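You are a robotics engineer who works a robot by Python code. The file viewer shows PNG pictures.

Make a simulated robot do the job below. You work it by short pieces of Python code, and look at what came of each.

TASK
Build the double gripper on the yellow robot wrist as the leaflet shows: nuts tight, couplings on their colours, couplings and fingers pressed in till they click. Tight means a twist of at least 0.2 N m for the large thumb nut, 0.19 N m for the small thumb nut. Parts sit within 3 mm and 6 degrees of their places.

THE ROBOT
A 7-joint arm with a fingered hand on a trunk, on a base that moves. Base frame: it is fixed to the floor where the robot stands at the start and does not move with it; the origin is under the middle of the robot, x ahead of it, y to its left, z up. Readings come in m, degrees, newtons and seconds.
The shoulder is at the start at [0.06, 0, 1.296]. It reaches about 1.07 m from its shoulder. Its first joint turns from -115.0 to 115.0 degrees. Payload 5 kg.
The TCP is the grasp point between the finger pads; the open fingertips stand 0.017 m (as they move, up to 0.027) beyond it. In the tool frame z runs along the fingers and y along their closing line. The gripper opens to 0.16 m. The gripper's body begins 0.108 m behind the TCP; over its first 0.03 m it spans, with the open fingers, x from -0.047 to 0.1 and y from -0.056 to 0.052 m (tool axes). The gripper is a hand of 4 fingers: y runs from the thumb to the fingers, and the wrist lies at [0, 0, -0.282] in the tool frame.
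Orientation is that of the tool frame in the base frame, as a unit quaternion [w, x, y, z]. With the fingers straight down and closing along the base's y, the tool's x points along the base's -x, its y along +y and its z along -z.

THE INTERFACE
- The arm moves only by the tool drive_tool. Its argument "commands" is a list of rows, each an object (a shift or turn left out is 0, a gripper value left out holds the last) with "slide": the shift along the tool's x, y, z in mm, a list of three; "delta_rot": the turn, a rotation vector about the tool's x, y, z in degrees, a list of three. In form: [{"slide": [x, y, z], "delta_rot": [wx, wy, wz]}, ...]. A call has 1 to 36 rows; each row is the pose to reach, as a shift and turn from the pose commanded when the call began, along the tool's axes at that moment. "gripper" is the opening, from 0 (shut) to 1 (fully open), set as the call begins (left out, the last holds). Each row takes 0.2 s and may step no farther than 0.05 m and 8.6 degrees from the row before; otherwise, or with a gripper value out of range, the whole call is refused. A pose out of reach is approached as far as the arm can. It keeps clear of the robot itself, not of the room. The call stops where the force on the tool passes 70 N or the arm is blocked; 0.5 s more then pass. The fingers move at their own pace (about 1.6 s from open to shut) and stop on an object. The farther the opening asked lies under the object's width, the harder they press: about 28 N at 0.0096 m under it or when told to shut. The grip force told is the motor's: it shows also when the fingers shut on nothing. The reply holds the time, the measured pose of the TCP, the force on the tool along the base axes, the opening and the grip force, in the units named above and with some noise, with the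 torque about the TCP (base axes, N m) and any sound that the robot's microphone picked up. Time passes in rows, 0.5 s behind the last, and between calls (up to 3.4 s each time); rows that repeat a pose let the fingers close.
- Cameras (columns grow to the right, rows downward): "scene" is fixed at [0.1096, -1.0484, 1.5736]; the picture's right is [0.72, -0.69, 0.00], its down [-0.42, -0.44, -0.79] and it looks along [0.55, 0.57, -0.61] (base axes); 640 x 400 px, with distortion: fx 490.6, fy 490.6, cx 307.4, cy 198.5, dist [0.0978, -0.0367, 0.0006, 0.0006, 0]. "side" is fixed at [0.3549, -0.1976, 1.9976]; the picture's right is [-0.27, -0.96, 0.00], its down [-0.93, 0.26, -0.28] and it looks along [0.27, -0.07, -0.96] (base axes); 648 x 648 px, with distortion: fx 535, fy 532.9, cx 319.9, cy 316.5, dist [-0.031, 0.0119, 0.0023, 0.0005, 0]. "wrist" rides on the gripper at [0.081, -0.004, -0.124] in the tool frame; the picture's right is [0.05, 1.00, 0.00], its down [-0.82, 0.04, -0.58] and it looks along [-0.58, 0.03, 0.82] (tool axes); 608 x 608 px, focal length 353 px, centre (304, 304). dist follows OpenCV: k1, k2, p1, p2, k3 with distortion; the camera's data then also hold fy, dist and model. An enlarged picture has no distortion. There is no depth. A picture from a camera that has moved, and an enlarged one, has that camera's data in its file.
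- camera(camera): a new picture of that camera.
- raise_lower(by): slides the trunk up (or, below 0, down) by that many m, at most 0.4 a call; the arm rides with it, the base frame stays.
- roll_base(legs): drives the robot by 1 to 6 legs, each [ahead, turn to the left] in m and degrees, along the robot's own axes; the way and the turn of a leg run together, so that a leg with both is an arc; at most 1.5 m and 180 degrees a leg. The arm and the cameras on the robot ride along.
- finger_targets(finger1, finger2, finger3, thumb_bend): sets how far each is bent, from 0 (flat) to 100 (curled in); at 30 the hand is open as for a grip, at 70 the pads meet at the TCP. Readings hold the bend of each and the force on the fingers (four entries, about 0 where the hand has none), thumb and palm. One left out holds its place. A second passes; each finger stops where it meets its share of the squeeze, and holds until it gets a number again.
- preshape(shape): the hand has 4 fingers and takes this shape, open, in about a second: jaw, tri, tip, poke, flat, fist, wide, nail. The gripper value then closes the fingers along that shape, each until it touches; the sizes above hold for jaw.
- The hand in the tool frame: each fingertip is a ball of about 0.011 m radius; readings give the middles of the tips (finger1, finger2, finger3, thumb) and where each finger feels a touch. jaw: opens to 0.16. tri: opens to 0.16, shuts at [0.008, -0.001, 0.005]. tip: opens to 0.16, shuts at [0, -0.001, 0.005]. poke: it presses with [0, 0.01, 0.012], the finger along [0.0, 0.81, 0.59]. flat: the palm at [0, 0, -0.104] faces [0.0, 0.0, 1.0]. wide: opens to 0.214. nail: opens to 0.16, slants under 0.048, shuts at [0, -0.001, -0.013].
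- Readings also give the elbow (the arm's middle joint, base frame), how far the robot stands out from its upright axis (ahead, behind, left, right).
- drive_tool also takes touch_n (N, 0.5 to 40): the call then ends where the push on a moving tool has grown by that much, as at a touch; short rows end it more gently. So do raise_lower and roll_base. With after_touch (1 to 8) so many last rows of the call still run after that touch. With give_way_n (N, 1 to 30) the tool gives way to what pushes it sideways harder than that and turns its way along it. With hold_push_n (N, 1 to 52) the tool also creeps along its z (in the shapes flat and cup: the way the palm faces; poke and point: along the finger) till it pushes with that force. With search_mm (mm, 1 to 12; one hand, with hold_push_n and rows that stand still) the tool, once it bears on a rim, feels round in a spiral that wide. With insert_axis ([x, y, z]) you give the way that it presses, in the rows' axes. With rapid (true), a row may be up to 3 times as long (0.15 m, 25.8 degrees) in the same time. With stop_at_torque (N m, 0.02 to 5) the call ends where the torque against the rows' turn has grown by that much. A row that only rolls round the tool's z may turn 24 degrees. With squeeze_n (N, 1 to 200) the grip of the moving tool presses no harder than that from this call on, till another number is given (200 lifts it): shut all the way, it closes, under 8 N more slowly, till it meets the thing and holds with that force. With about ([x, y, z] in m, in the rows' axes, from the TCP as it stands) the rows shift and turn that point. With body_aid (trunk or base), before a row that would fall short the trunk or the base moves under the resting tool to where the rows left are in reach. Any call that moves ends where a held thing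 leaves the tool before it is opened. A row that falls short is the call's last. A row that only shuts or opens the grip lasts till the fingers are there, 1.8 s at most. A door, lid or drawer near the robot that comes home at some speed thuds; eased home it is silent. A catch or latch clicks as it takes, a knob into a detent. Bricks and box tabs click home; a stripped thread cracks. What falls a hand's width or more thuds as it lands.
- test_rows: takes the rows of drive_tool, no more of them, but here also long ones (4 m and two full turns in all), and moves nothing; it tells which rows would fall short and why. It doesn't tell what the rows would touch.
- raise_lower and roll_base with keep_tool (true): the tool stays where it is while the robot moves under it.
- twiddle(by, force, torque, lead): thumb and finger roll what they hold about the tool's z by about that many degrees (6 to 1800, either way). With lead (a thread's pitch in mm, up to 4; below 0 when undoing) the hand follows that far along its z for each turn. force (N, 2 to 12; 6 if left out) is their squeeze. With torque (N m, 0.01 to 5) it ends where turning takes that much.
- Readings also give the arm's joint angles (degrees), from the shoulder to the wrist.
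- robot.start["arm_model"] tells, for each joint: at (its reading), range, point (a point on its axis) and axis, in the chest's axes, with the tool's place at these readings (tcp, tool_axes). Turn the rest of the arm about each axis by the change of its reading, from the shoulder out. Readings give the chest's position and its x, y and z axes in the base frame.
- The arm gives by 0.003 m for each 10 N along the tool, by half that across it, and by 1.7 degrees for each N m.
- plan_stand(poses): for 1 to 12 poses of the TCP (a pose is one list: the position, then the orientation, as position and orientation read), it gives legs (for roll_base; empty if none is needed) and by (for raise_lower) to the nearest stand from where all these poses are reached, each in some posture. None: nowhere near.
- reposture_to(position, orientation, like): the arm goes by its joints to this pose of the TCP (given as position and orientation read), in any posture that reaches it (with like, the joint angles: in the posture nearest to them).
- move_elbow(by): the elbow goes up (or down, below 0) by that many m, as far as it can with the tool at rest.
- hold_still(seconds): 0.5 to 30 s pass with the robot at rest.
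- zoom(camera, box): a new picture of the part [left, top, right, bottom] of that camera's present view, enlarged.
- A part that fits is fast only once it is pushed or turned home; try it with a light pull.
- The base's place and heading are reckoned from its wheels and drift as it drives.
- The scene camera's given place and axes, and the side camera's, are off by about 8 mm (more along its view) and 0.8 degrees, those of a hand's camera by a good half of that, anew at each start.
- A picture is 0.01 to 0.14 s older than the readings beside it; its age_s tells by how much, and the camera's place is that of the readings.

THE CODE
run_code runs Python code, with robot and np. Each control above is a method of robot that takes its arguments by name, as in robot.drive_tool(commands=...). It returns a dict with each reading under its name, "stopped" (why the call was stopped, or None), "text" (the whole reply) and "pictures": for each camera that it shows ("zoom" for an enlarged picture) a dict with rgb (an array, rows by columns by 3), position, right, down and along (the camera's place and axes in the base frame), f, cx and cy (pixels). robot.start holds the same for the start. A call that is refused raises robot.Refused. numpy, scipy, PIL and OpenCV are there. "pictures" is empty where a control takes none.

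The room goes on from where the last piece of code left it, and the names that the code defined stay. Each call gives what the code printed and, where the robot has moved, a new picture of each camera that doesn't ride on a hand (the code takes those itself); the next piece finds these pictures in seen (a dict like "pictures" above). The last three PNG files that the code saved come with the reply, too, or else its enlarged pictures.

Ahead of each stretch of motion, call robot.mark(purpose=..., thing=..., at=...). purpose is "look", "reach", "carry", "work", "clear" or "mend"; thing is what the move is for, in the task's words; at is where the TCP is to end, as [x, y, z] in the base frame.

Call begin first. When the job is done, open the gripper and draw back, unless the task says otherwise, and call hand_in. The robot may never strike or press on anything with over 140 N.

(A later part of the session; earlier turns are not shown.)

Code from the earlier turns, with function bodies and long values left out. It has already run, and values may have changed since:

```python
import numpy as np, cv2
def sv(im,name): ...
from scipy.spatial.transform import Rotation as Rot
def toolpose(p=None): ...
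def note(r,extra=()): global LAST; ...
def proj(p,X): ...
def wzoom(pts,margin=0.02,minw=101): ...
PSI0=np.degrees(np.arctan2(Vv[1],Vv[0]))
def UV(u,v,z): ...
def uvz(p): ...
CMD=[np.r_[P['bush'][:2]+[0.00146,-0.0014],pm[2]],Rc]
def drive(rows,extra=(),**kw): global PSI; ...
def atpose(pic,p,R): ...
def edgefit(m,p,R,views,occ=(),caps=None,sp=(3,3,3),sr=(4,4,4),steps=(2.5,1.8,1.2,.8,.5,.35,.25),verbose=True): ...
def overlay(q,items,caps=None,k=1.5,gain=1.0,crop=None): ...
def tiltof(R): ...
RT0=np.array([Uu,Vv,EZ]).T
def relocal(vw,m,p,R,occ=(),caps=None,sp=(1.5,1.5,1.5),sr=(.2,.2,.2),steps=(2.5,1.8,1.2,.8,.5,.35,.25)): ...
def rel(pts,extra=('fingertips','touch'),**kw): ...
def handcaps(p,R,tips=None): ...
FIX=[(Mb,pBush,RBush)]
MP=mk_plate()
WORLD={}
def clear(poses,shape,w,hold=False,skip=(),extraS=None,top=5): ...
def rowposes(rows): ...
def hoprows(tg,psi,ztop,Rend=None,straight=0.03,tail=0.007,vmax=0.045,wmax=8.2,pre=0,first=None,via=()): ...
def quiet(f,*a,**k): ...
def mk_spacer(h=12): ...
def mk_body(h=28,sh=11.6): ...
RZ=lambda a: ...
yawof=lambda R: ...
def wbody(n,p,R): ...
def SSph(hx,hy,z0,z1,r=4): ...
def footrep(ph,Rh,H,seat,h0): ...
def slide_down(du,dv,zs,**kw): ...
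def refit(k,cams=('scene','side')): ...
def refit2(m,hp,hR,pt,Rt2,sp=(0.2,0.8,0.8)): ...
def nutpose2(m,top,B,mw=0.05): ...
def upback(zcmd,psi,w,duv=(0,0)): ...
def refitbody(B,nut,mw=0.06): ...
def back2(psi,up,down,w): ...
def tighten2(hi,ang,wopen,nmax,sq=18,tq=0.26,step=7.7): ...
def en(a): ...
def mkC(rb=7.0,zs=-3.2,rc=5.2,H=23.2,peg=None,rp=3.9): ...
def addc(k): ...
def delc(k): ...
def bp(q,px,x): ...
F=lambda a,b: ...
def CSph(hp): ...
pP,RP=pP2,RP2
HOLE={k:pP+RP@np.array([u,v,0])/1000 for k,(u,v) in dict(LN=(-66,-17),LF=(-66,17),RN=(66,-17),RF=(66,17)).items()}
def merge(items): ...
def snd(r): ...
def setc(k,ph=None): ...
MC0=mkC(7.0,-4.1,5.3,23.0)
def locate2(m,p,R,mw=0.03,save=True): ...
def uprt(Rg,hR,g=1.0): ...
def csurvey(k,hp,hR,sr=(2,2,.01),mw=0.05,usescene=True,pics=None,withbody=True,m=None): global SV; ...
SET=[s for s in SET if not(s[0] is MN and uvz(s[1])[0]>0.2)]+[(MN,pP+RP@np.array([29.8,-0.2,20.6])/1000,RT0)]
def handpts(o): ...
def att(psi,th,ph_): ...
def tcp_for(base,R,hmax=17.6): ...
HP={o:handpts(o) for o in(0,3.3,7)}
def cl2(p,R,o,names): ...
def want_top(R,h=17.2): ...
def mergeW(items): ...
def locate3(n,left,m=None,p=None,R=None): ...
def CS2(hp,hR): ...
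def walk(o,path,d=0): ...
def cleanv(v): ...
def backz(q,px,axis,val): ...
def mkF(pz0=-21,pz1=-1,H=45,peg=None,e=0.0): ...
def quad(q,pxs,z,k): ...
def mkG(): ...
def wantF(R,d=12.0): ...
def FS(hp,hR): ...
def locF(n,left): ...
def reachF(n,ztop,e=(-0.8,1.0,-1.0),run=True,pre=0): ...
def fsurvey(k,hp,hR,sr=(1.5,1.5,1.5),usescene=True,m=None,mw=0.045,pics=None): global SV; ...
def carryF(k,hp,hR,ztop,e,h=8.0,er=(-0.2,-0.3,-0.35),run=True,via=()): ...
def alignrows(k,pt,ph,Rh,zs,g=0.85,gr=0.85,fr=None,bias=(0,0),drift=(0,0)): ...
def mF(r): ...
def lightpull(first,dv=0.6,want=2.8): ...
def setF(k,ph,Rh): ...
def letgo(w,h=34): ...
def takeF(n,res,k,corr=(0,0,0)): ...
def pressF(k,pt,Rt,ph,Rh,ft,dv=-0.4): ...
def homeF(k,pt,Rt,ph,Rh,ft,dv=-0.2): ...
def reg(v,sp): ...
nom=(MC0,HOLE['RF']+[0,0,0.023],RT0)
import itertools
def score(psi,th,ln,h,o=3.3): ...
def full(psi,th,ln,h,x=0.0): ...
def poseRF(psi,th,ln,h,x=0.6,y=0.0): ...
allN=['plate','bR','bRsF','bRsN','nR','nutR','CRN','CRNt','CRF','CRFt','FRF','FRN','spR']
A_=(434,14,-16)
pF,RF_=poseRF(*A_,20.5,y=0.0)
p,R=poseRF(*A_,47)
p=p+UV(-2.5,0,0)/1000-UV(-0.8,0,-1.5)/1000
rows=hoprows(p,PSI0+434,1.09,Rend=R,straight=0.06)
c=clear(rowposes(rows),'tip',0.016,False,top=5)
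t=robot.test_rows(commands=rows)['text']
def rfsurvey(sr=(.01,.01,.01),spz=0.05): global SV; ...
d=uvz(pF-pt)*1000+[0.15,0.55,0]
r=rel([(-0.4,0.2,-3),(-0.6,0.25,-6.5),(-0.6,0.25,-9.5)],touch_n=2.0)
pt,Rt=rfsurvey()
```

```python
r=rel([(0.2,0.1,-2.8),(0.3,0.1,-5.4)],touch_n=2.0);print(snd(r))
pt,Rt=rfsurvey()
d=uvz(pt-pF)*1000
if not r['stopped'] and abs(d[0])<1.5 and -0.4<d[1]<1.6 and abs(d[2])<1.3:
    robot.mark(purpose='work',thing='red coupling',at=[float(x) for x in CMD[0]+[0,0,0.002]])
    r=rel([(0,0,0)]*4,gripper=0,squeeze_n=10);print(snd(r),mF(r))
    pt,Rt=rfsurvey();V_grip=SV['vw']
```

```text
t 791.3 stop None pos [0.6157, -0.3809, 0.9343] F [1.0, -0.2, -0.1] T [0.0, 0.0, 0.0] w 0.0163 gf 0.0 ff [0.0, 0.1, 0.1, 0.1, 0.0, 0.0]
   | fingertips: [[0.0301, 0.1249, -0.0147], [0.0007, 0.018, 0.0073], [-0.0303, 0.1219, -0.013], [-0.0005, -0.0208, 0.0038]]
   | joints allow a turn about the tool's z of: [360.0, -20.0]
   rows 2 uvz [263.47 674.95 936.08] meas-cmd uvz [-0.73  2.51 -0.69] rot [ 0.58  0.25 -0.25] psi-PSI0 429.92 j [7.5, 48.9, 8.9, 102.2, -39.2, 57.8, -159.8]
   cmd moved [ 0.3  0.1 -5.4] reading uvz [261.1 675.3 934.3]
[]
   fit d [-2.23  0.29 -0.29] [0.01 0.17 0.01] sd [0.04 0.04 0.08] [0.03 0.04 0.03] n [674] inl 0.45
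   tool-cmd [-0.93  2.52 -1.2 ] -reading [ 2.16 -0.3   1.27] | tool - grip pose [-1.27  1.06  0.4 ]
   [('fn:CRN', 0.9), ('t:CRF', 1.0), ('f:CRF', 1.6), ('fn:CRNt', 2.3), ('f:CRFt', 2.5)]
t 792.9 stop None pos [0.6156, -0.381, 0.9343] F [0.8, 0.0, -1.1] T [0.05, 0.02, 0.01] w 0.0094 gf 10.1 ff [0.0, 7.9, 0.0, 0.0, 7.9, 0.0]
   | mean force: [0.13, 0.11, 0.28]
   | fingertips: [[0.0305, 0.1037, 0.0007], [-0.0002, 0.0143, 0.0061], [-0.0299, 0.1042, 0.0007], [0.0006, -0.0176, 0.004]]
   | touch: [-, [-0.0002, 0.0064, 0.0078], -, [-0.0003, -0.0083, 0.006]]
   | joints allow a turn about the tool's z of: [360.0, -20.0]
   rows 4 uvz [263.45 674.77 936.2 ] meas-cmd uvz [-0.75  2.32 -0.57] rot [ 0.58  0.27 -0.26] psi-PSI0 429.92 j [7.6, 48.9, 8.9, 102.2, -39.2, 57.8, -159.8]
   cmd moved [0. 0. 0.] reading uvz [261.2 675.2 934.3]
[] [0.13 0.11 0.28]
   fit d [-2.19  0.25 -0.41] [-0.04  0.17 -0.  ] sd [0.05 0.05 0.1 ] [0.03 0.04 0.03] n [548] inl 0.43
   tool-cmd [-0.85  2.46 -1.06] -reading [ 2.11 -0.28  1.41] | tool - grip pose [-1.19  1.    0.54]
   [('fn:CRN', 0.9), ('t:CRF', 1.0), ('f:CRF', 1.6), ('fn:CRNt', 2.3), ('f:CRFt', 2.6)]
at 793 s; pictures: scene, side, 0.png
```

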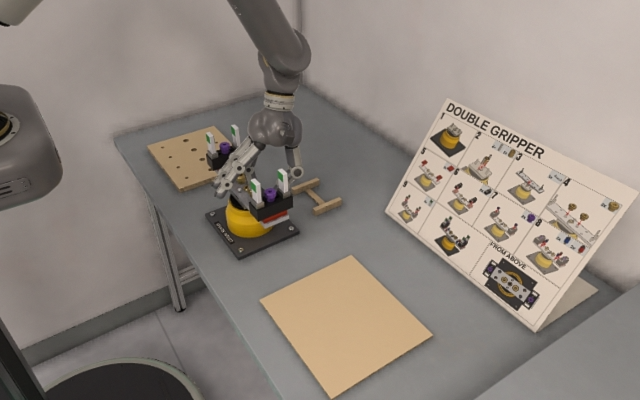

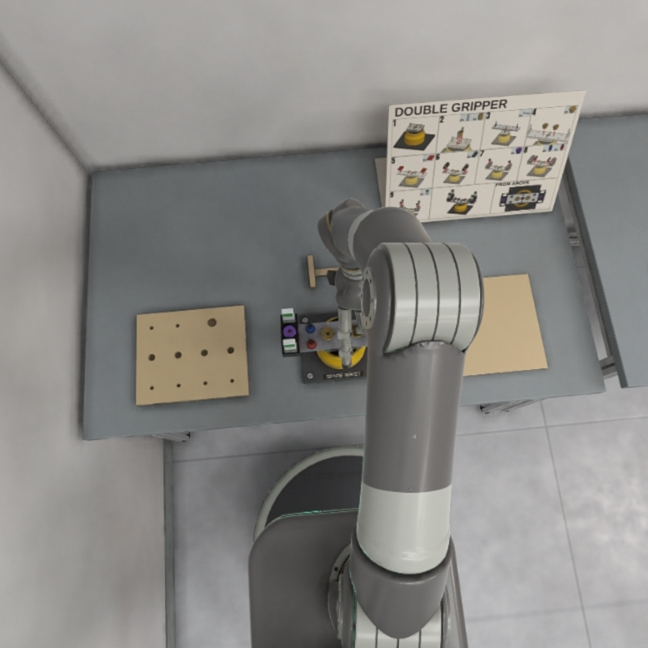

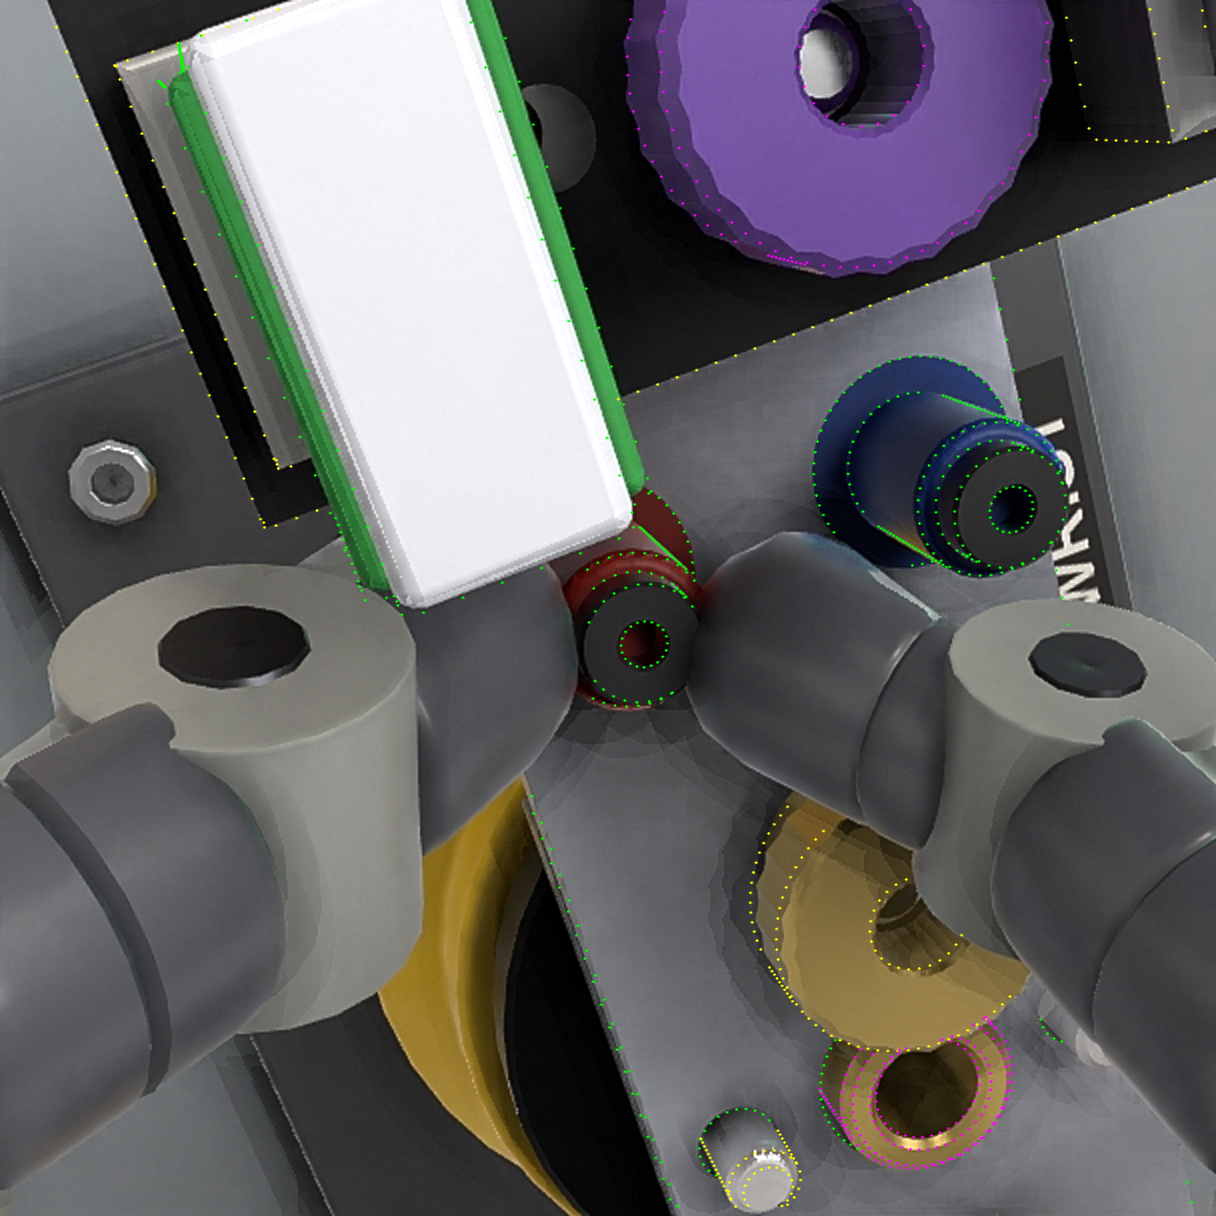

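```python
z0=pt[2];tot=0
for s in(1.8,1.2,1.0,1.0):
    r=rel([(0,0,s*.6),(0,0,s),(0,0,s),(0,0,s)],extra=());F=mF(r);tot+=s
    pt,Rt=quiet(rfsurvey);print('   rise',tot,'mean F',F,'tool up',round((pt[2]-z0)*1000,2),snd(r))
    if F[2]<-1.9 or snd(r) or pt[2]-z0>0.003:break
```

```text
t 794.8 stop None pos [0.6143, -0.3827, 0.9346] F [1.0, 2.1, -2.3] T [0.0, -0.01, -0.02] w 0.0091 gf 9.6 ff [0.0, 6.4, 0.0, 0.0, 7.5, 0.0]
   | mean force: [0.48, 1.05, -0.26]
   | touch: [-, [0.0004, 0.0064, 0.0088], -, [0.0004, -0.0084, 0.0063]]
   | joints allow a turn about the tool's z of: [360.0, -20.0]
   rows 4 uvz [264.02 674.11 937.05] meas-cmd uvz [-0.18  1.67 -1.52] rot [ 0.54  0.42 -0.25] psi-PSI0 429.95 j [7.7, 48.7, 8.9, 102.5, -39.2, 57.7, -159.9]
   cmd moved [-0.  -0.   1.8] reading uvz [263.1 674.2 934.6]
   rise 1.8 mean F [ 0.48  1.05 -0.26] tool up 1.28 []
t 795.6 stop None pos [0.6156, -0.3838, 0.9384] F [0.6, 0.4, -0.5] T [0.0, -0.01, -0.01] w 0.0087 gf 9.8 ff [0.0, 6.8, 0.1, 0.0, 6.6, 0.0]
   | mean force: [0.39, 0.6, -0.88]
   | touch: [-, [0.0008, 0.0035, 0.008], -, [-0.0005, -0.0087, 0.0076]]
   | joints allow a turn about the tool's z of: [360.0, -20.0]
   rows 4 uvz [265.93 675.46 939.17] meas-cmd uvz [ 1.73  3.02 -0.59] rot [ 0.63  0.26 -0.18] psi-PSI0 429.99 j [7.8, 48.4, 8.9, 102.4, -39.2, 58.1, -160.2]
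   cmd moved [ 0.  -0.   1.2] reading uvz [264.  675.7 938.4]
   rise 3.0 mean F [ 0.39  0.6  -0.88] tool up 3.87 []
at 796 s; pictures: scene, side, 0.png
```

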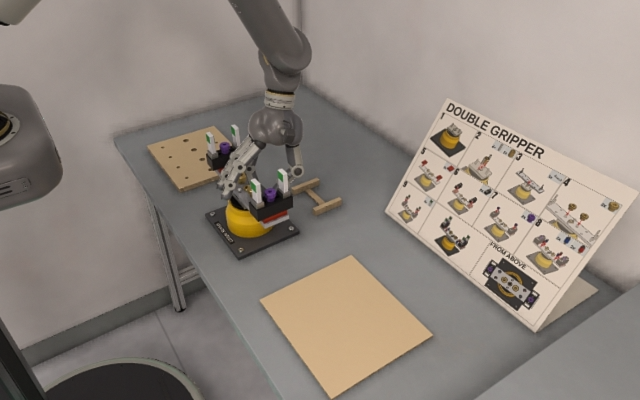

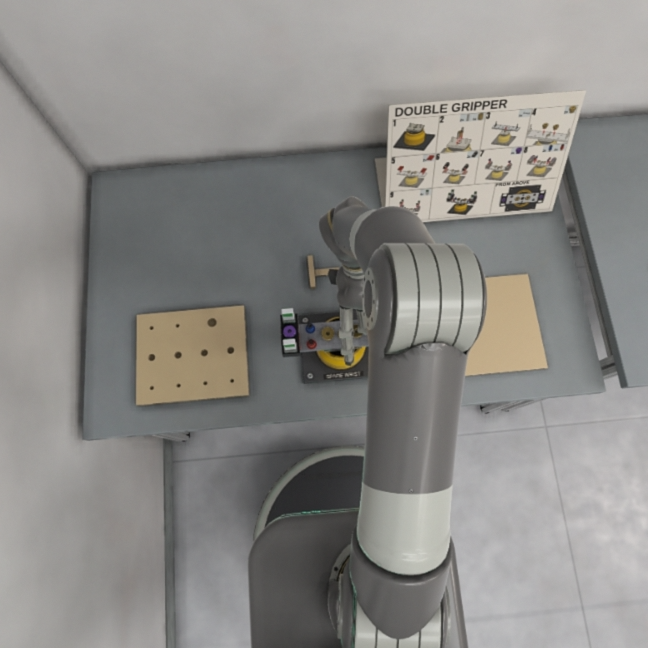

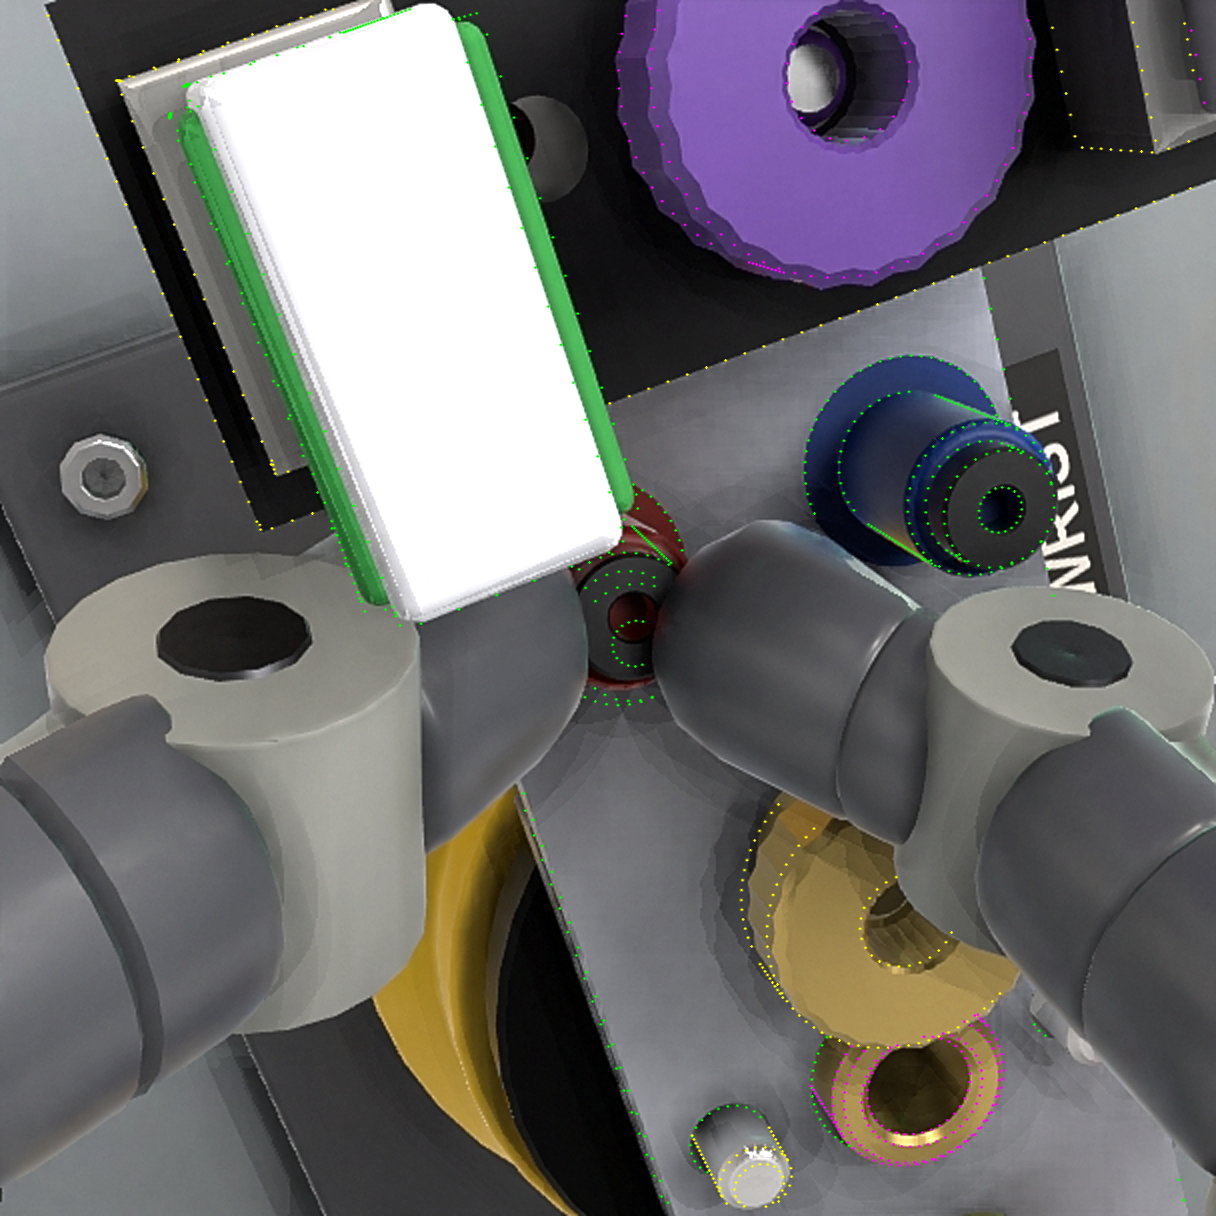

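```python
HP[2.6]={k:X+np.array([0,-0.7 if k[0]=='f' else 0.7,0]) for k,X in HP[3.3].items()}
WORLD['CRNb']=('c',WORLD['CRN'][1],6.6,6.6,910,910.2+17,0)
def sc2(psi,th,ln,hf,x):
    R=att(PSI0+psi,th,ln);cf=np.array([(-0.3+x)/1000,0.0145,0.0062]);mid=np.array([(-0.3+x)/1000,-0.001,0.0046])
    p=HOLE['RF']-R@mid;p[2]=HOLE['RF'][2]+hf/1000-(R@cf)[2]
    c=cl2(p,R,2.6,['plate','bR','bRsF','nutR','CRN','CRNt','FRF','spR']);k=min(c,key=c.get);return round(c[k],1),k,psi,th,ln,x,round((p+R@[0,-0.0176,0.0035]-HOLE['RF'])[2]*1000,1)
for hf in(18.5,19.5,20.5):
    res_=sorted([sc2(psi,th,ln,hf,x) for psi,th,ln,x in itertools.product((426,428,430,432,434,437),(4,7,10,14,18),(-24,-16,-10),(0.6,1.8))],reverse=True)
    print(hf,res_[:6]);print('    now',sc2(434,14,-16,hf,0.6),sc2(434,14,-16,hf,1.8))
v=SV['vw'];c=proj(v,(HOLE['RF']+[0,0,0.02])[None])[0]
z=wzoom([HOLE['RF']+[0,0,0.02]],0.02);v=atpose(z,pt,Rt);sv(overlay(v,[(MP,pP,RP),nom],None,k=1.6,gain=2.0),'1.png')
```

```text
18.5 [(1.3, 'fn:CRN', 428, 10, -16, 1.8, np.float64(15.3)), (1.2, 'fn:CRN', 428, 7, -16, 1.8, np.float64(16.9)), (1.2, 'f:CRN', 428, 4, -10, 1.8, np.float64(18.7)), (1.1, 't:bR', 428, 7, -10, 1.8, np.float64(17.0)), (1.1, 'fn:CRN', 430, 14, -10, 1.8, np.float64(13.2)), (1.1, 'fn:CRN', 430, 10, -10, 1.8, np.float64(15.4))]
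    now (-0.1, 'fn:CRN', 434, 14, -16, 0.6, np.float64(13.5)) (0.3, 'fn:CRN', 434, 14, -16, 1.8, np.float64(13.1))
19.5 [(1.3, 't:bR', 428, 4, -10, 1.8, np.float64(19.7)), (1.3, 'fn:CRN', 428, 10, -16, 1.8, np.float64(16.3)), (1.2, 'fn:CRN', 428, 7, -16, 1.8, np.float64(17.9)), (1.2, 'fn:CRN', 428, 4, -16, 1.8, np.float64(19.5)), (1.2, 'f:CRNt', 430, 4, -10, 1.8, np.float64(19.7)), (1.1, 't:bR', 428, 7, -10, 1.8, np.float64(18.0))]
    now (-0.1, 'fn:CRN', 434, 14, -16, 0.6, np.float64(14.5)) (0.3, 'fn:CRN', 434, 14, -16, 1.8, np.float64(14.1))
20.5 [(1.3, 't:bR', 428, 4, -10, 1.8, np.float64(20.7)), (1.3, 'fn:CRN', 430, 4, -10, 1.8, np.float64(20.7)), (1.3, 'fn:CRN', 428, 10, -16, 1.8, np.float64(17.3)), (1.2, 'fn:CRN', 428, 7, -16, 1.8, np.float64(18.9)), (1.2, 'fn:CRN', 428, 4, -16, 1.8, np.float64(20.5)), (1.2, 'f:nutR', 428, 14, -24, 1.8, np.float64(15.2))]
    now (-0.1, 'fn:CRN', 434, 14, -16, 0.6, np.float64(15.5)) (0.3, 'fn:CRN', 434, 14, -16, 1.8, np.float64(15.1))
at 796 s; pictures: 1.png
```

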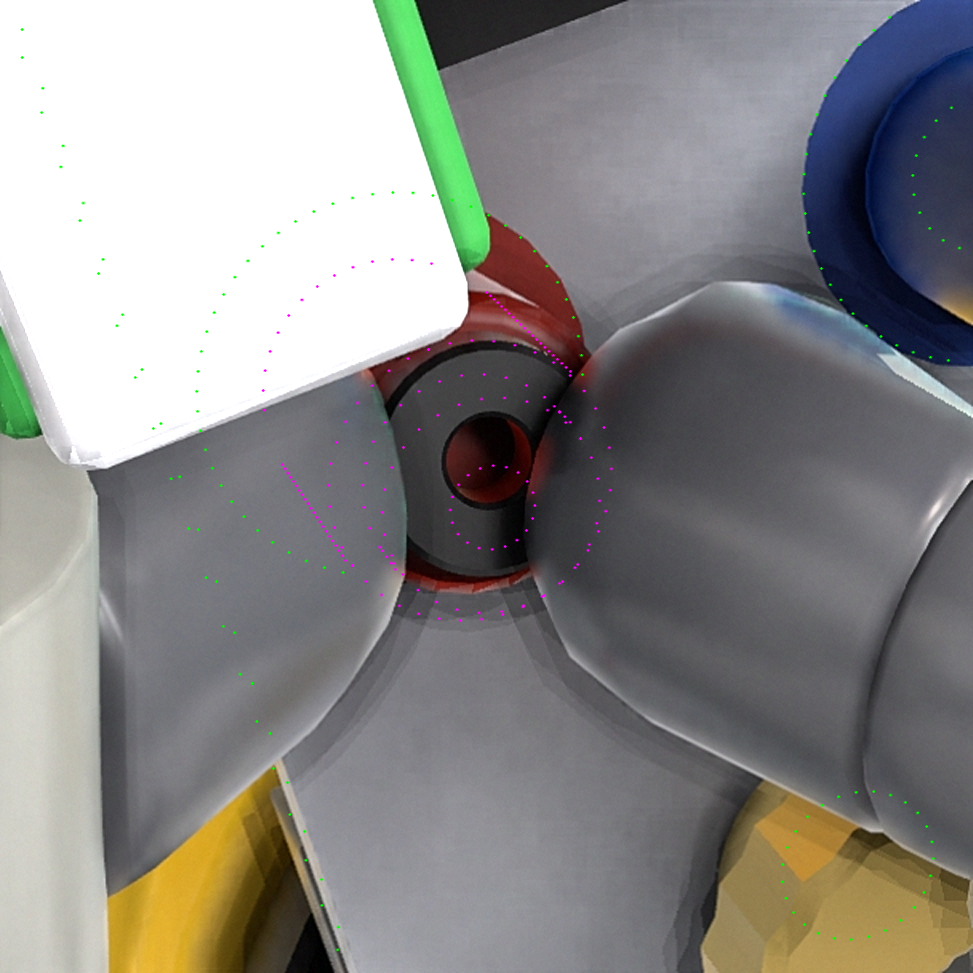

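```python
def pose2(psi,th,ln,hf,x=1.2,y=0.0):
    R=att(PSI0+psi,th,ln);cf=np.array([(-0.3+x)/1000,0.0145,0.0062]);mid=np.array([(-0.3+x)/1000,(-1.0+y)/1000,0.0046])
    p=HOLE['RF']-R@mid;p[2]=HOLE['RF'][2]+hf/1000-(R@cf)[2];return p,R
def mins(p,R,o,n=5): return [(k,round(v,1)) for k,v in sorted(cl2(p,R,o,allN).items(),key=lambda x:x[1])[:n]]
print('now',(uvz(pt-pF)*1000).round(2),mins(pt,Rt,3.3))
for psi,th,ln in((428,10,-16),(428.5,9,-17),(429,9,-18)):
  for hf in(26,22,18.0): print(psi,th,ln,hf,mins(*pose2(psi,th,ln,hf,1.2,0.3),3.3))
print(clear([pose2(428.5,9,-17,h) for h in range(18,130,4)],'tip',0.016,False,skip=('CRN','CRNt','CRF','CRFt','plate','CRNb'),top=5))
print(np.degrees(Rot.from_matrix(Rt@CMD[1].T).as_rotvec()).round(2))
```

```text
now [1.08 1.1  4.41] [('t:CRF', 2.1), ('t:bR', 2.2), ('fn:CRNt', 2.3), ('f:CRFt', 2.5), ('f:CRF', 3.2)]
428 10 -16 26 [('t:bR', 0.6), ('t:CRF', 1.6), ('fn:CRNt', 2.4), ('fn:CRN', 2.5), ('t:CRFt', 2.6)]
428 10 -16 22 [('t:bR', 0.6), ('fn:CRN', 0.6), ('t:CRF', 0.8), ('f:CRF', 1.6), ('fn:CRNt', 2.4)]
428 10 -16 18.0 [('t:bR', 0.6), ('fn:CRN', 0.6), ('t:CRF', 0.8), ('f:CRF', 1.1), ('f:CRN', 1.6)]
428.5 9 -17 26 [('t:bR', 1.1), ('t:CRF', 1.8), ('fn:CRNt', 2.2), ('fn:CRN', 2.4), ('t:CRFt', 2.7)]
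428.5 9 -17 22 [('fn:CRN', 0.4), ('t:CRF', 0.9), ('t:bR', 1.1), ('f:CRF', 1.7), ('fn:CRNt', 2.2)]
428.5 9 -17 18.0 [('fn:CRN', 0.4), ('t:CRF', 0.9), ('t:bR', 1.1), ('f:CRF', 1.2), ('f:CRN', 1.4)]
429 9 -18 26 [('t:bR', 1.5), ('t:CRF', 1.8), ('fn:CRNt', 2.1), ('fn:CRN', 2.5), ('t:CRFt', 2.7)]
429 9 -18 22 [('fn:CRN', 0.3), ('t:CRF', 0.9), ('t:bR', 1.5), ('f:CRF', 1.6), ('fn:CRNt', 2.1)]
429 9 -18 18.0 [('fn:CRN', 0.3), ('t:CRF', 0.9), ('f:CRF', 1.2), ('f:CRN', 1.3), ('t:bR', 1.5)]
[('nutR', (0.0, 'f20', 0)), ('bR', (2.7, 'th1', 0)), ('spR', (4.6, 'th0', 0)), ('bRsF', (8.6, 'th0', 5)), ('FRF', (10.1, 'th0', 20))]
[-0.07 -0.64 -0.19]
at 796 s; pictures: none, as the robot has not moved
```

```python
pF,RF_=pose2(428.5,9,-17,18.3,1.2,0.3)
def rowsto(p,R,pt,Rt,fr,g=1.0):
    w=Rot.from_matrix(R@Rt.T).as_rotvec();d=(p-pt)*1000*[g,g,1];Rc=CMD[1]
    return [dict(slide=(Rc.T@d*a).round(3).tolist(),delta_rot=np.degrees(Rc.T@w*a).round(3).tolist()) for a in fr]
robot.mark(purpose='mend',thing='red coupling',at=[float(x) for x in pF])
r=drive(rowsto(pF+[0,0,0.0072],RF_,pt,Rt,(0,0.35,0.75,1),g=0.85),('fingertips',),gripper=0.015/0.16,touch_n=3);print(snd(r))
pt,Rt=rfsurvey()
z=wzoom([HOLE['RF']+[0,0,0.02]],0.02);v=atpose(z,pt,Rt);sv(overlay(v,[(MP,pP,RP),nom],None,k=1.6,gain=2.0),'1.png')
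```

```text
t 797.7 stop None pos [0.6152, -0.3827, 0.9369] F [-0.5, -0.4, -0.5] T [-0.01, 0.04, 0.01] w 0.016 gf 0.0 ff [0.0, 0.1, 0.0, 0.0, 0.0, 0.0]
   | fingertips: [[0.0303, 0.1202, -0.0108], [0.0, 0.0181, 0.006], [-0.0304, 0.1204, -0.0115], [0.0002, -0.0196, 0.0037]]
   | joints allow a turn about the tool's z of: [360.0, -30.0]
   rows 4 uvz [263.66 675.12 938.64] meas-cmd uvz [ 0.87  3.39 -0.7 ] rot [ 0.22  0.13 -0.06] psi-PSI0 425.94 j [5.7, 47.2, 7.2, 104.7, -39.1, 54.3, -152.4]
[]
   fit d [-0.82  0.44 -0.99] [-0.05  0.16  0.02] sd [0.06 0.05 0.14] [0.06 0.05 0.04] n [294] inl 0.52
   tool-cmd [ 0.93  2.88 -0.46] -reading [ 0.75 -0.49  1.98] | tool - grip pose [-0.24  0.45  6.93]
   [('t:bR', 1.6), ('t:CRF', 1.9), ('fn:CRN', 2.4), ('fn:CRNt', 2.7), ('f:CRF', 2.7)]
at 798 s; pictures: scene, side, 0.png, 1.png
```

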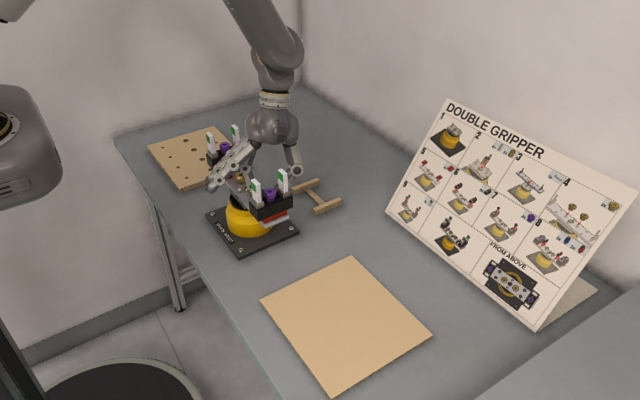

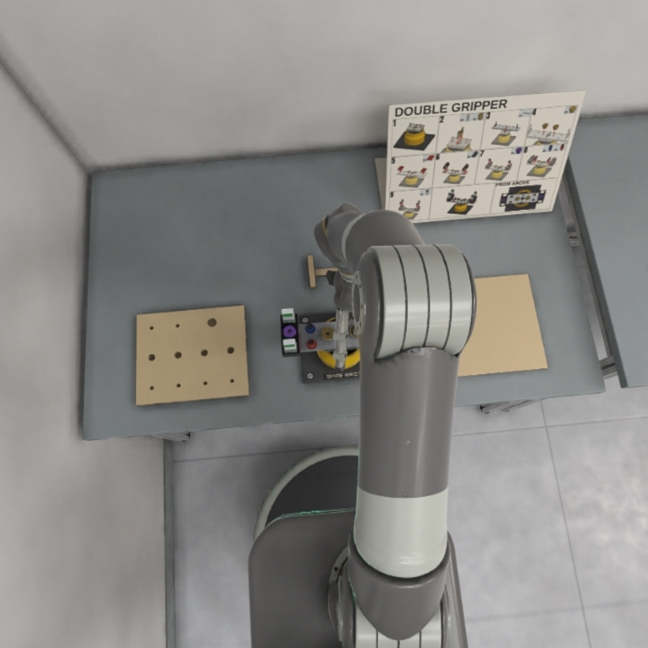

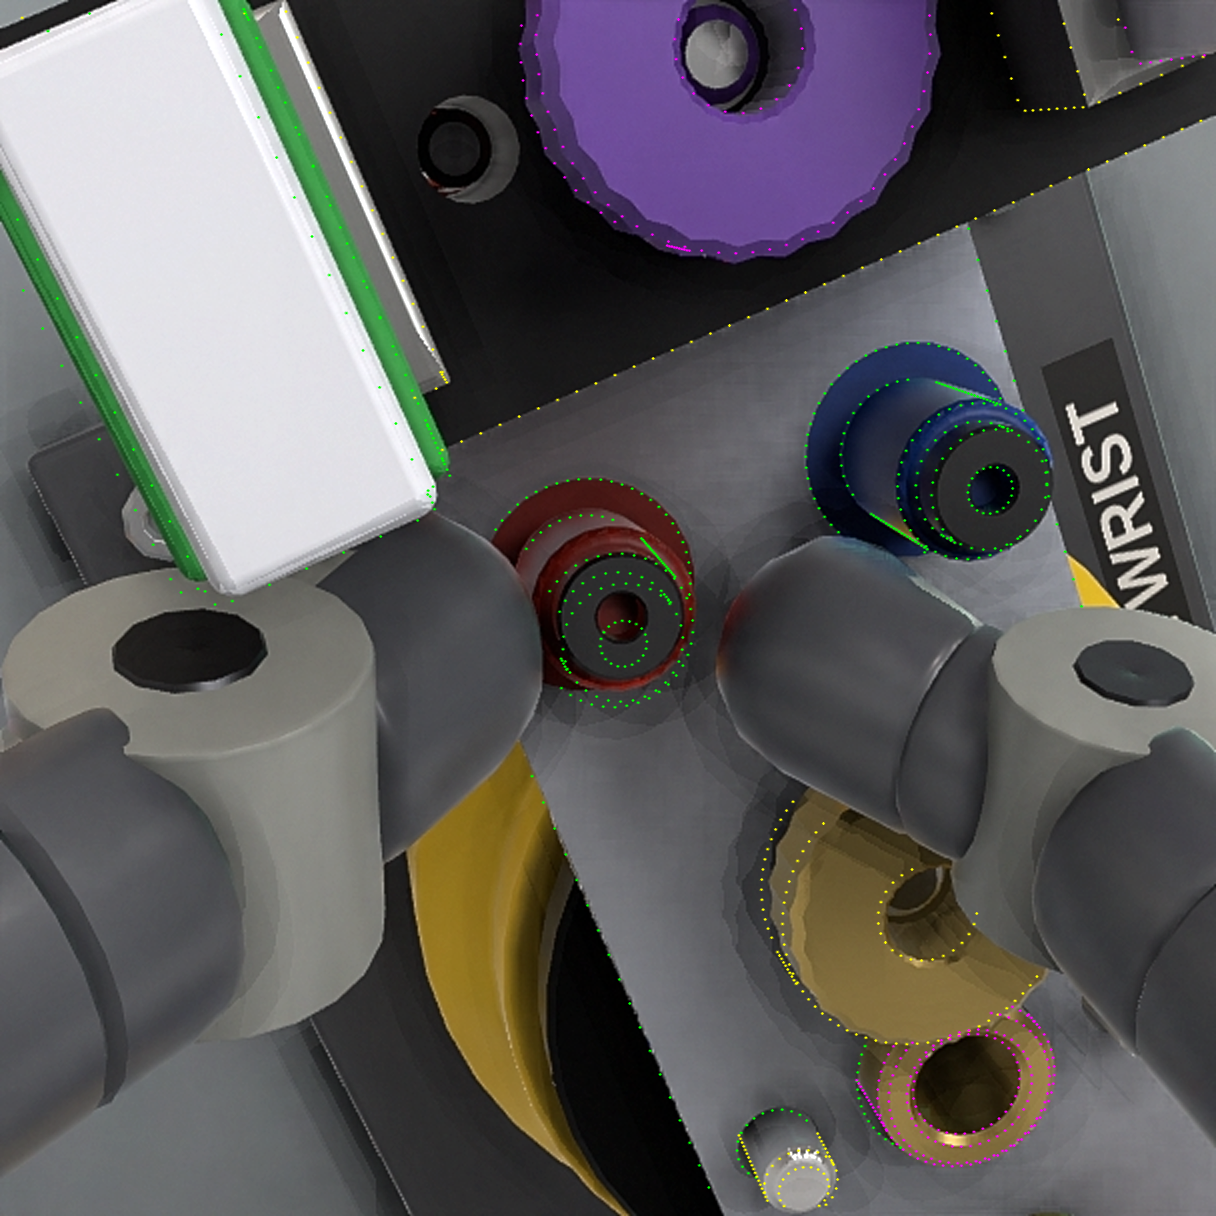

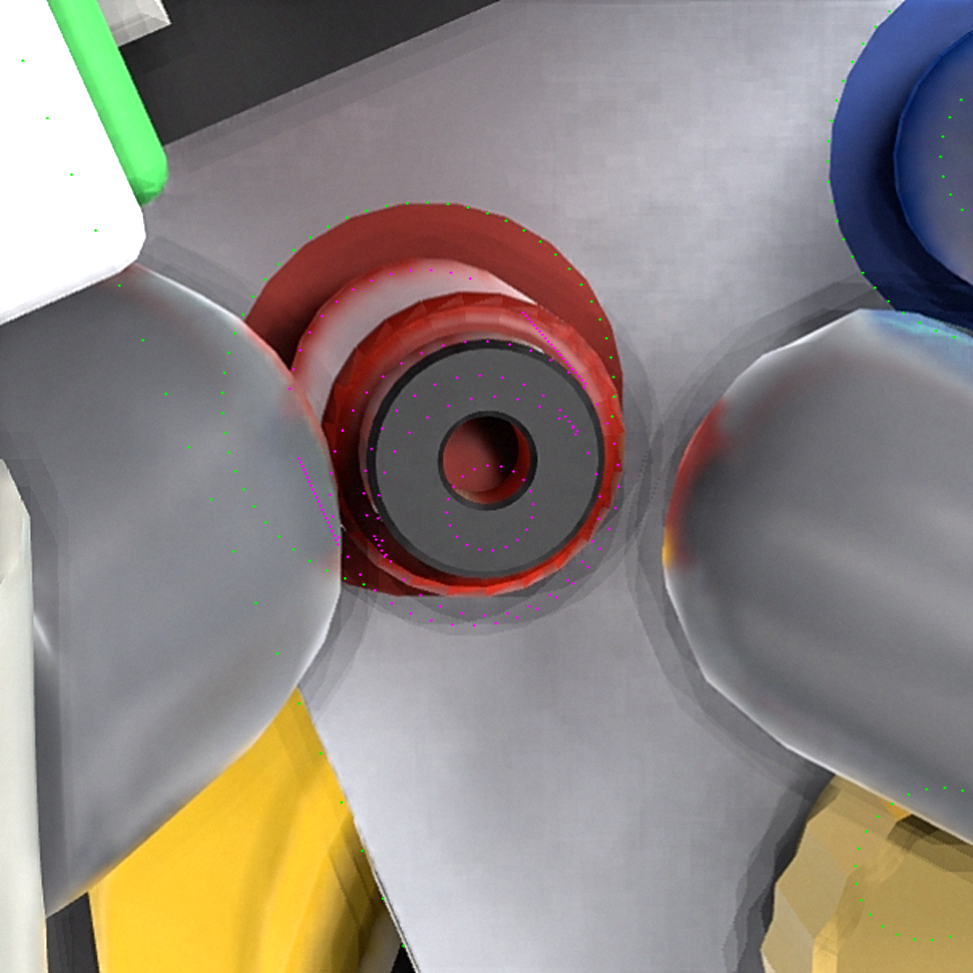

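```python
r=rel([(0.4,0,-2.5),(0.6,0,-5),(0.6,0,-6.9)],touch_n=2.5);print(snd(r))
pt,Rt=rfsurvey();d=uvz(pt-pF)*1000
def rffit(pt,Rt,p0,R0,sp=(1,1,.05),sr=(4,4,.01)):
    z=wzoom([HOLE['RF']+[0,0,0.02]],0.02);v=atpose(z,pt,Rt);caps=handcaps(pt,Rt)
    ph,Rh=edgefit(MC0,p0,R0,[v],[s for s in SET if s is not nom],caps,sp=sp,sr=sr,steps=(1.5,1,.7,.5,.35,.25));sv(overlay(v,[(MP,pP,RP),(MC0,ph,Rh)],caps,k=1.6,gain=2.0),'1.png')
    print('   top off',(uvz(ph-HOLE['RF'])*1000-[0,0,23]).round(2),'tilt',tiltof(Rh),'base off',(uvz(ph-Rh[:,2]*.023-HOLE['RF'])*1000).round(2),'in tool',(Rt.T@(ph-pt)*1000).round(2));return ph,Rh
ph,Rh=rffit(pt,Rt,HOLE['RF']+UV(2.1,0.9,23.5)/1000,Rot.from_rotvec(UV(-0.03,0.08,0)).as_matrix()@RT0)
```

```text
t 798.8 stop None pos [0.6147, -0.3816, 0.9311] F [0.9, -0.1, 0.2] T [-0.05, 0.01, 0.0] w 0.0146 gf 0.0 ff [0.0, 0.0, 0.1, 0.0, 0.9, 0.0]
   | fingertips: [[0.0303, 0.1202, -0.0108], [0.0, 0.0181, 0.006], [-0.0304, 0.1204, -0.0115], [-0.0007, -0.0201, 0.0046]]
   | touch: [-, -, -, [0.001, -0.0091, 0.0066]]
   | joints allow a turn about the tool's z of: [360.0, -30.0]
   rows 3 uvz [263.23 674.2  932.47] meas-cmd uvz [-0.16  2.47  0.03] rot [0.22 0.17 0.01] psi-PSI0 426.01 j [5.5, 48.0, 7.1, 104.6, -39.1, 53.5, -151.8]
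   cmd moved [ 0.6 -0.  -6.9] reading uvz [262.  674.4 931.1]
[]
   fit d [-1.51  0.74  0.55] [ 0.13  0.07 -0.  ] sd [0.04 0.04 0.09] [0.03 0.04 0.03] n [614] inl 0.47
   tool-cmd [ 0.07  1.99 -1.05] -reading [ 1.48 -0.7   0.29] | tool - grip pose [-0.5  -0.45 -0.56]
   [('fn:CRN', 0.1), ('t:CRF', 0.2), ('f:CRN', 1.2), ('t:bR', 1.5), ('f:nutR', 1.7)]
   fit d [-0.01 -1.57  0.  ] [ 2.04  0.33 -0.  ] sd [0.04 0.04 0.05] [0.27 0.25 0.01] n [141] inl 0.57
   top off [ 2.1  -0.67  0.55] tilt [ 4.91 -0.33] base off [ 0.13 -0.54  0.63] in tool [ 5.21 -0.53 -0.99]
at 799 s; pictures: scene, side, 0.png, 1.png
```

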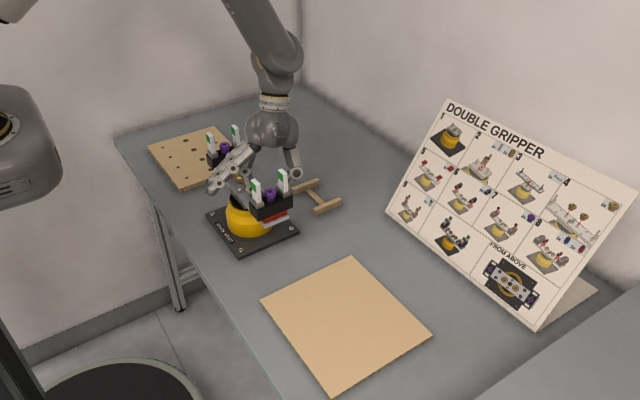

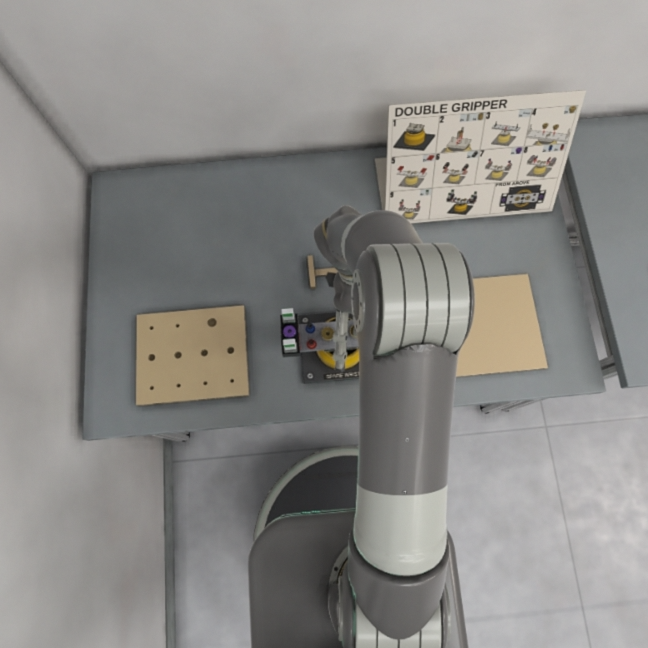

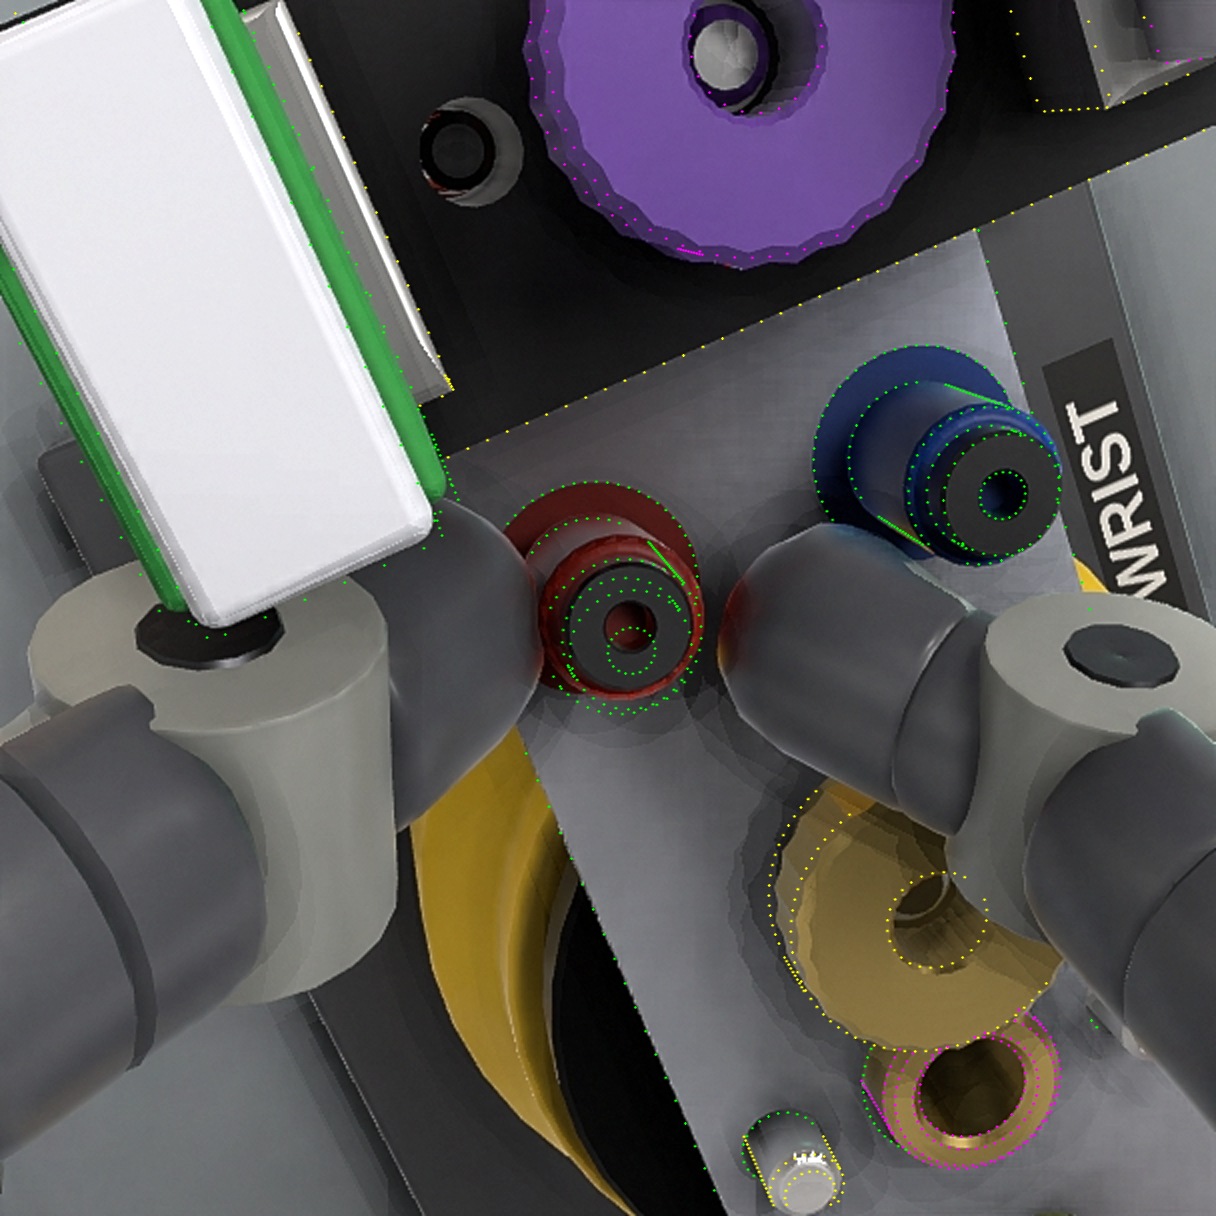

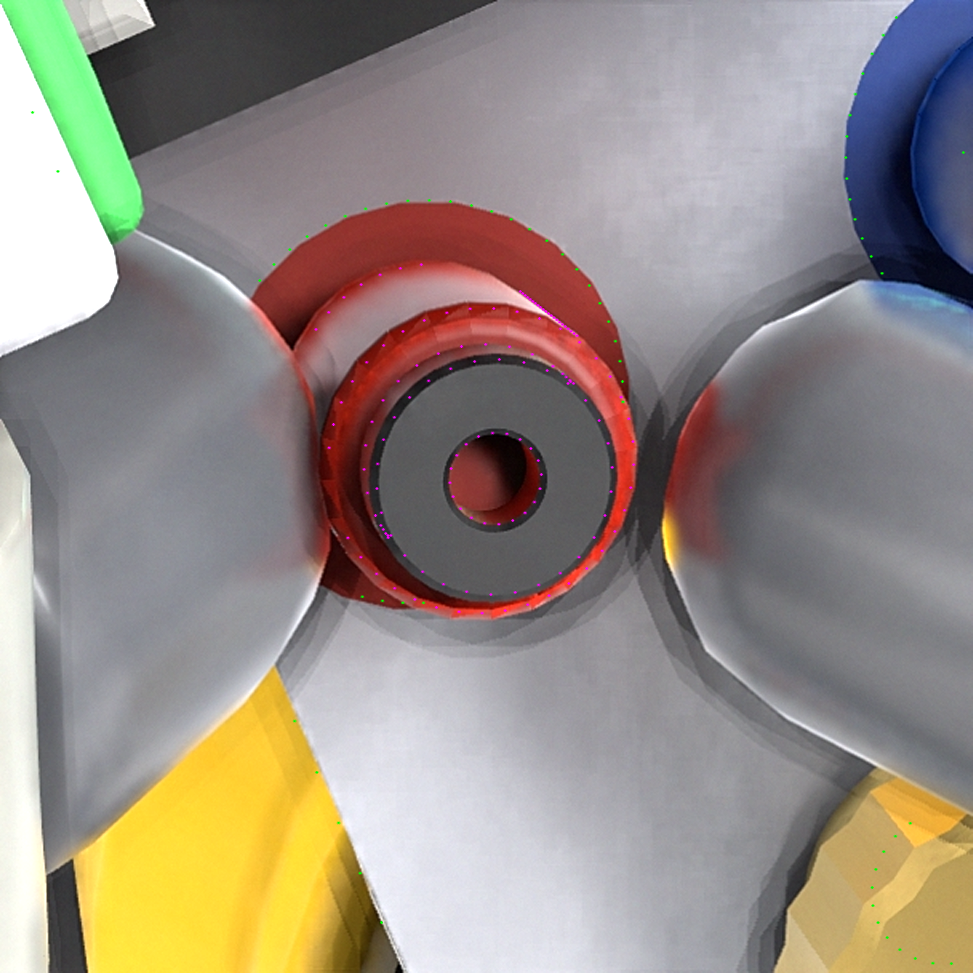

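```python
r=rel([(0,0,0)]*3,gripper=0,squeeze_n=15);print(snd(r),mF(r))
pt,Rt=rfsurvey();ph,Rh=rffit(pt,Rt,ph,Rh)
off=uvz(ph-HOLE['RF'])*1000
robot.mark(purpose='work',thing='red coupling',at=[float(x) for x in CMD[0]+UV(-off[0],-off[1],0)/1000*0.8])
a=-off[:2]*0.7
r=rel([(a[0]*.5,a[1]*.5,-0.3),(a[0],a[1],-0.6),(a[0],a[1],-0.6),(a[0],a[1],-0.6)]);print(snd(r),mF(r))
pt,Rt=rfsurvey();ph,Rh=rffit(pt,Rt,HOLE['RF']+UV(0.7,-0.1,23.2)/1000,Rot.from_rotvec(UV(0,0.03,0)).as_matrix()@RT0)
```

```text
t 800.3 stop None pos [0.6146, -0.3816, 0.9307] F [0.1, -0.7, -0.8] T [0.01, -0.02, 0.01] w 0.0109 gf 10.9 ff [0.1, 7.7, 0.1, 0.1, 8.2, 0.1]
   | mean force: [0.55, 0.17, 0.0]
   | fingertips: [[0.03, 0.1057, 0.0003], [-0.0002, 0.013, 0.0063], [-0.0295, 0.1046, 0.0003], [-0.0001, -0.018, 0.0042]]
   | touch: [-, [0.0031, 0.0064, 0.0051], -, [0.0011, -0.0092, 0.0064]]
   | joints allow a turn about the tool's z of: [360.0, -30.0]
   rows 3 uvz [263.25 674.19 932.07] meas-cmd uvz [-0.15  2.46 -0.37] rot [ 0.25  0.17 -0.02] psi-PSI0 425.99 j [5.5, 48.0, 7.1, 104.7, -39.1, 53.4, -151.8]
   cmd moved [0. 0. 0.] reading uvz [262.  674.3 930.7]
[] [0.55 0.17 0.  ]
   fit d [-1.49  0.77  0.43] [ 0.14  0.07 -0.02] sd [0.04 0.04 0.1 ] [0.03 0.04 0.03] n [591] inl 0.47
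   tool-cmd [ 0.07  1.88 -1.34] -reading [ 1.46 -0.7   0.4 ] | tool - grip pose [-0.5  -0.55 -0.85]
   [('fn:CRN', -0.0), ('t:CRF', 0.1), ('f:CRN', 1.1), ('t:bR', 1.5), ('f:nutR', 1.6)]
   fit d [-0.12 -0.31  0.  ] [ 0.84 -0.04  0.  ] sd [0.04 0.04 0.05] [0.3  0.29 0.01] n [119] inl 0.55
   top off [ 1.98 -0.98  0.56] tilt [ 4.87 -1.17] base off [ 0.02 -0.51  0.65] in tool [ 5.27 -0.25 -1.25]
t 802.2 stop None pos [0.6142, -0.3812, 0.9299] F [0.0, -2.3, 0.1] T [-0.04, -0.03, 0.02] w 0.0109 gf 14.7 ff [0.1, 11.4, 0.0, 0.1, 13.1, 0.0]
   | mean force: [0.32, -1.19, 0.12]
   | fingertips: [[0.03, 0.1057, 0.0003], [-0.0002, 0.013, 0.0063], [-0.0294, 0.0938, 0.0056], [0.0002, -0.0178, 0.0039]]
   | touch: [-, [0.0019, 0.0057, 0.0046], -, [0.0015, -0.0085, 0.0054]]
   | joints allow a turn about the tool's z of: [360.0, -30.0]
   rows 4 uvz [261.16 674.57 931.47] meas-cmd uvz [-0.86  2.15 -0.38] rot [ 0.21  0.16 -0.08] psi-PSI0 425.92 j [5.4, 48.1, 7.1, 104.6, -39.2, 53.4, -151.5]
   cmd moved [-1.38  0.68 -0.6 ] reading uvz [261.7 673.9 929.9]
[] [ 0.32 -1.19  0.12]
   fit d [-0.78 -0.09 -0.07] [-0.01  0.15 -0.07] sd [0.04 0.05 0.1 ] [0.03 0.04 0.03] n [562] inl 0.49
   tool-cmd [ 0.38  1.6  -0.91] -reading [0.7  0.16 1.03] | tool - grip pose [-1.58 -0.16 -1.02]
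   [('t:CRF', 0.1), ('f:nutR', 0.5), ('fn:CRN', 0.9), ('t:CRFt', 1.9), ('f:CRF', 2.0)]
   fit d [-0.28 -0.55  0.  ] [ 0.79 -0.62  0.  ] sd [0.04 0.04 0.05] [0.28 0.33 0.01] n [118] inl 0.61
   top off [ 0.42 -0.65  0.21] tilt [ 1.1  -0.79] base off [-0.03 -0.34  0.22] in tool [ 4.81 -0.03 -1.16]
at 802 s; pictures: scene, side, 0.png, 1.png
```

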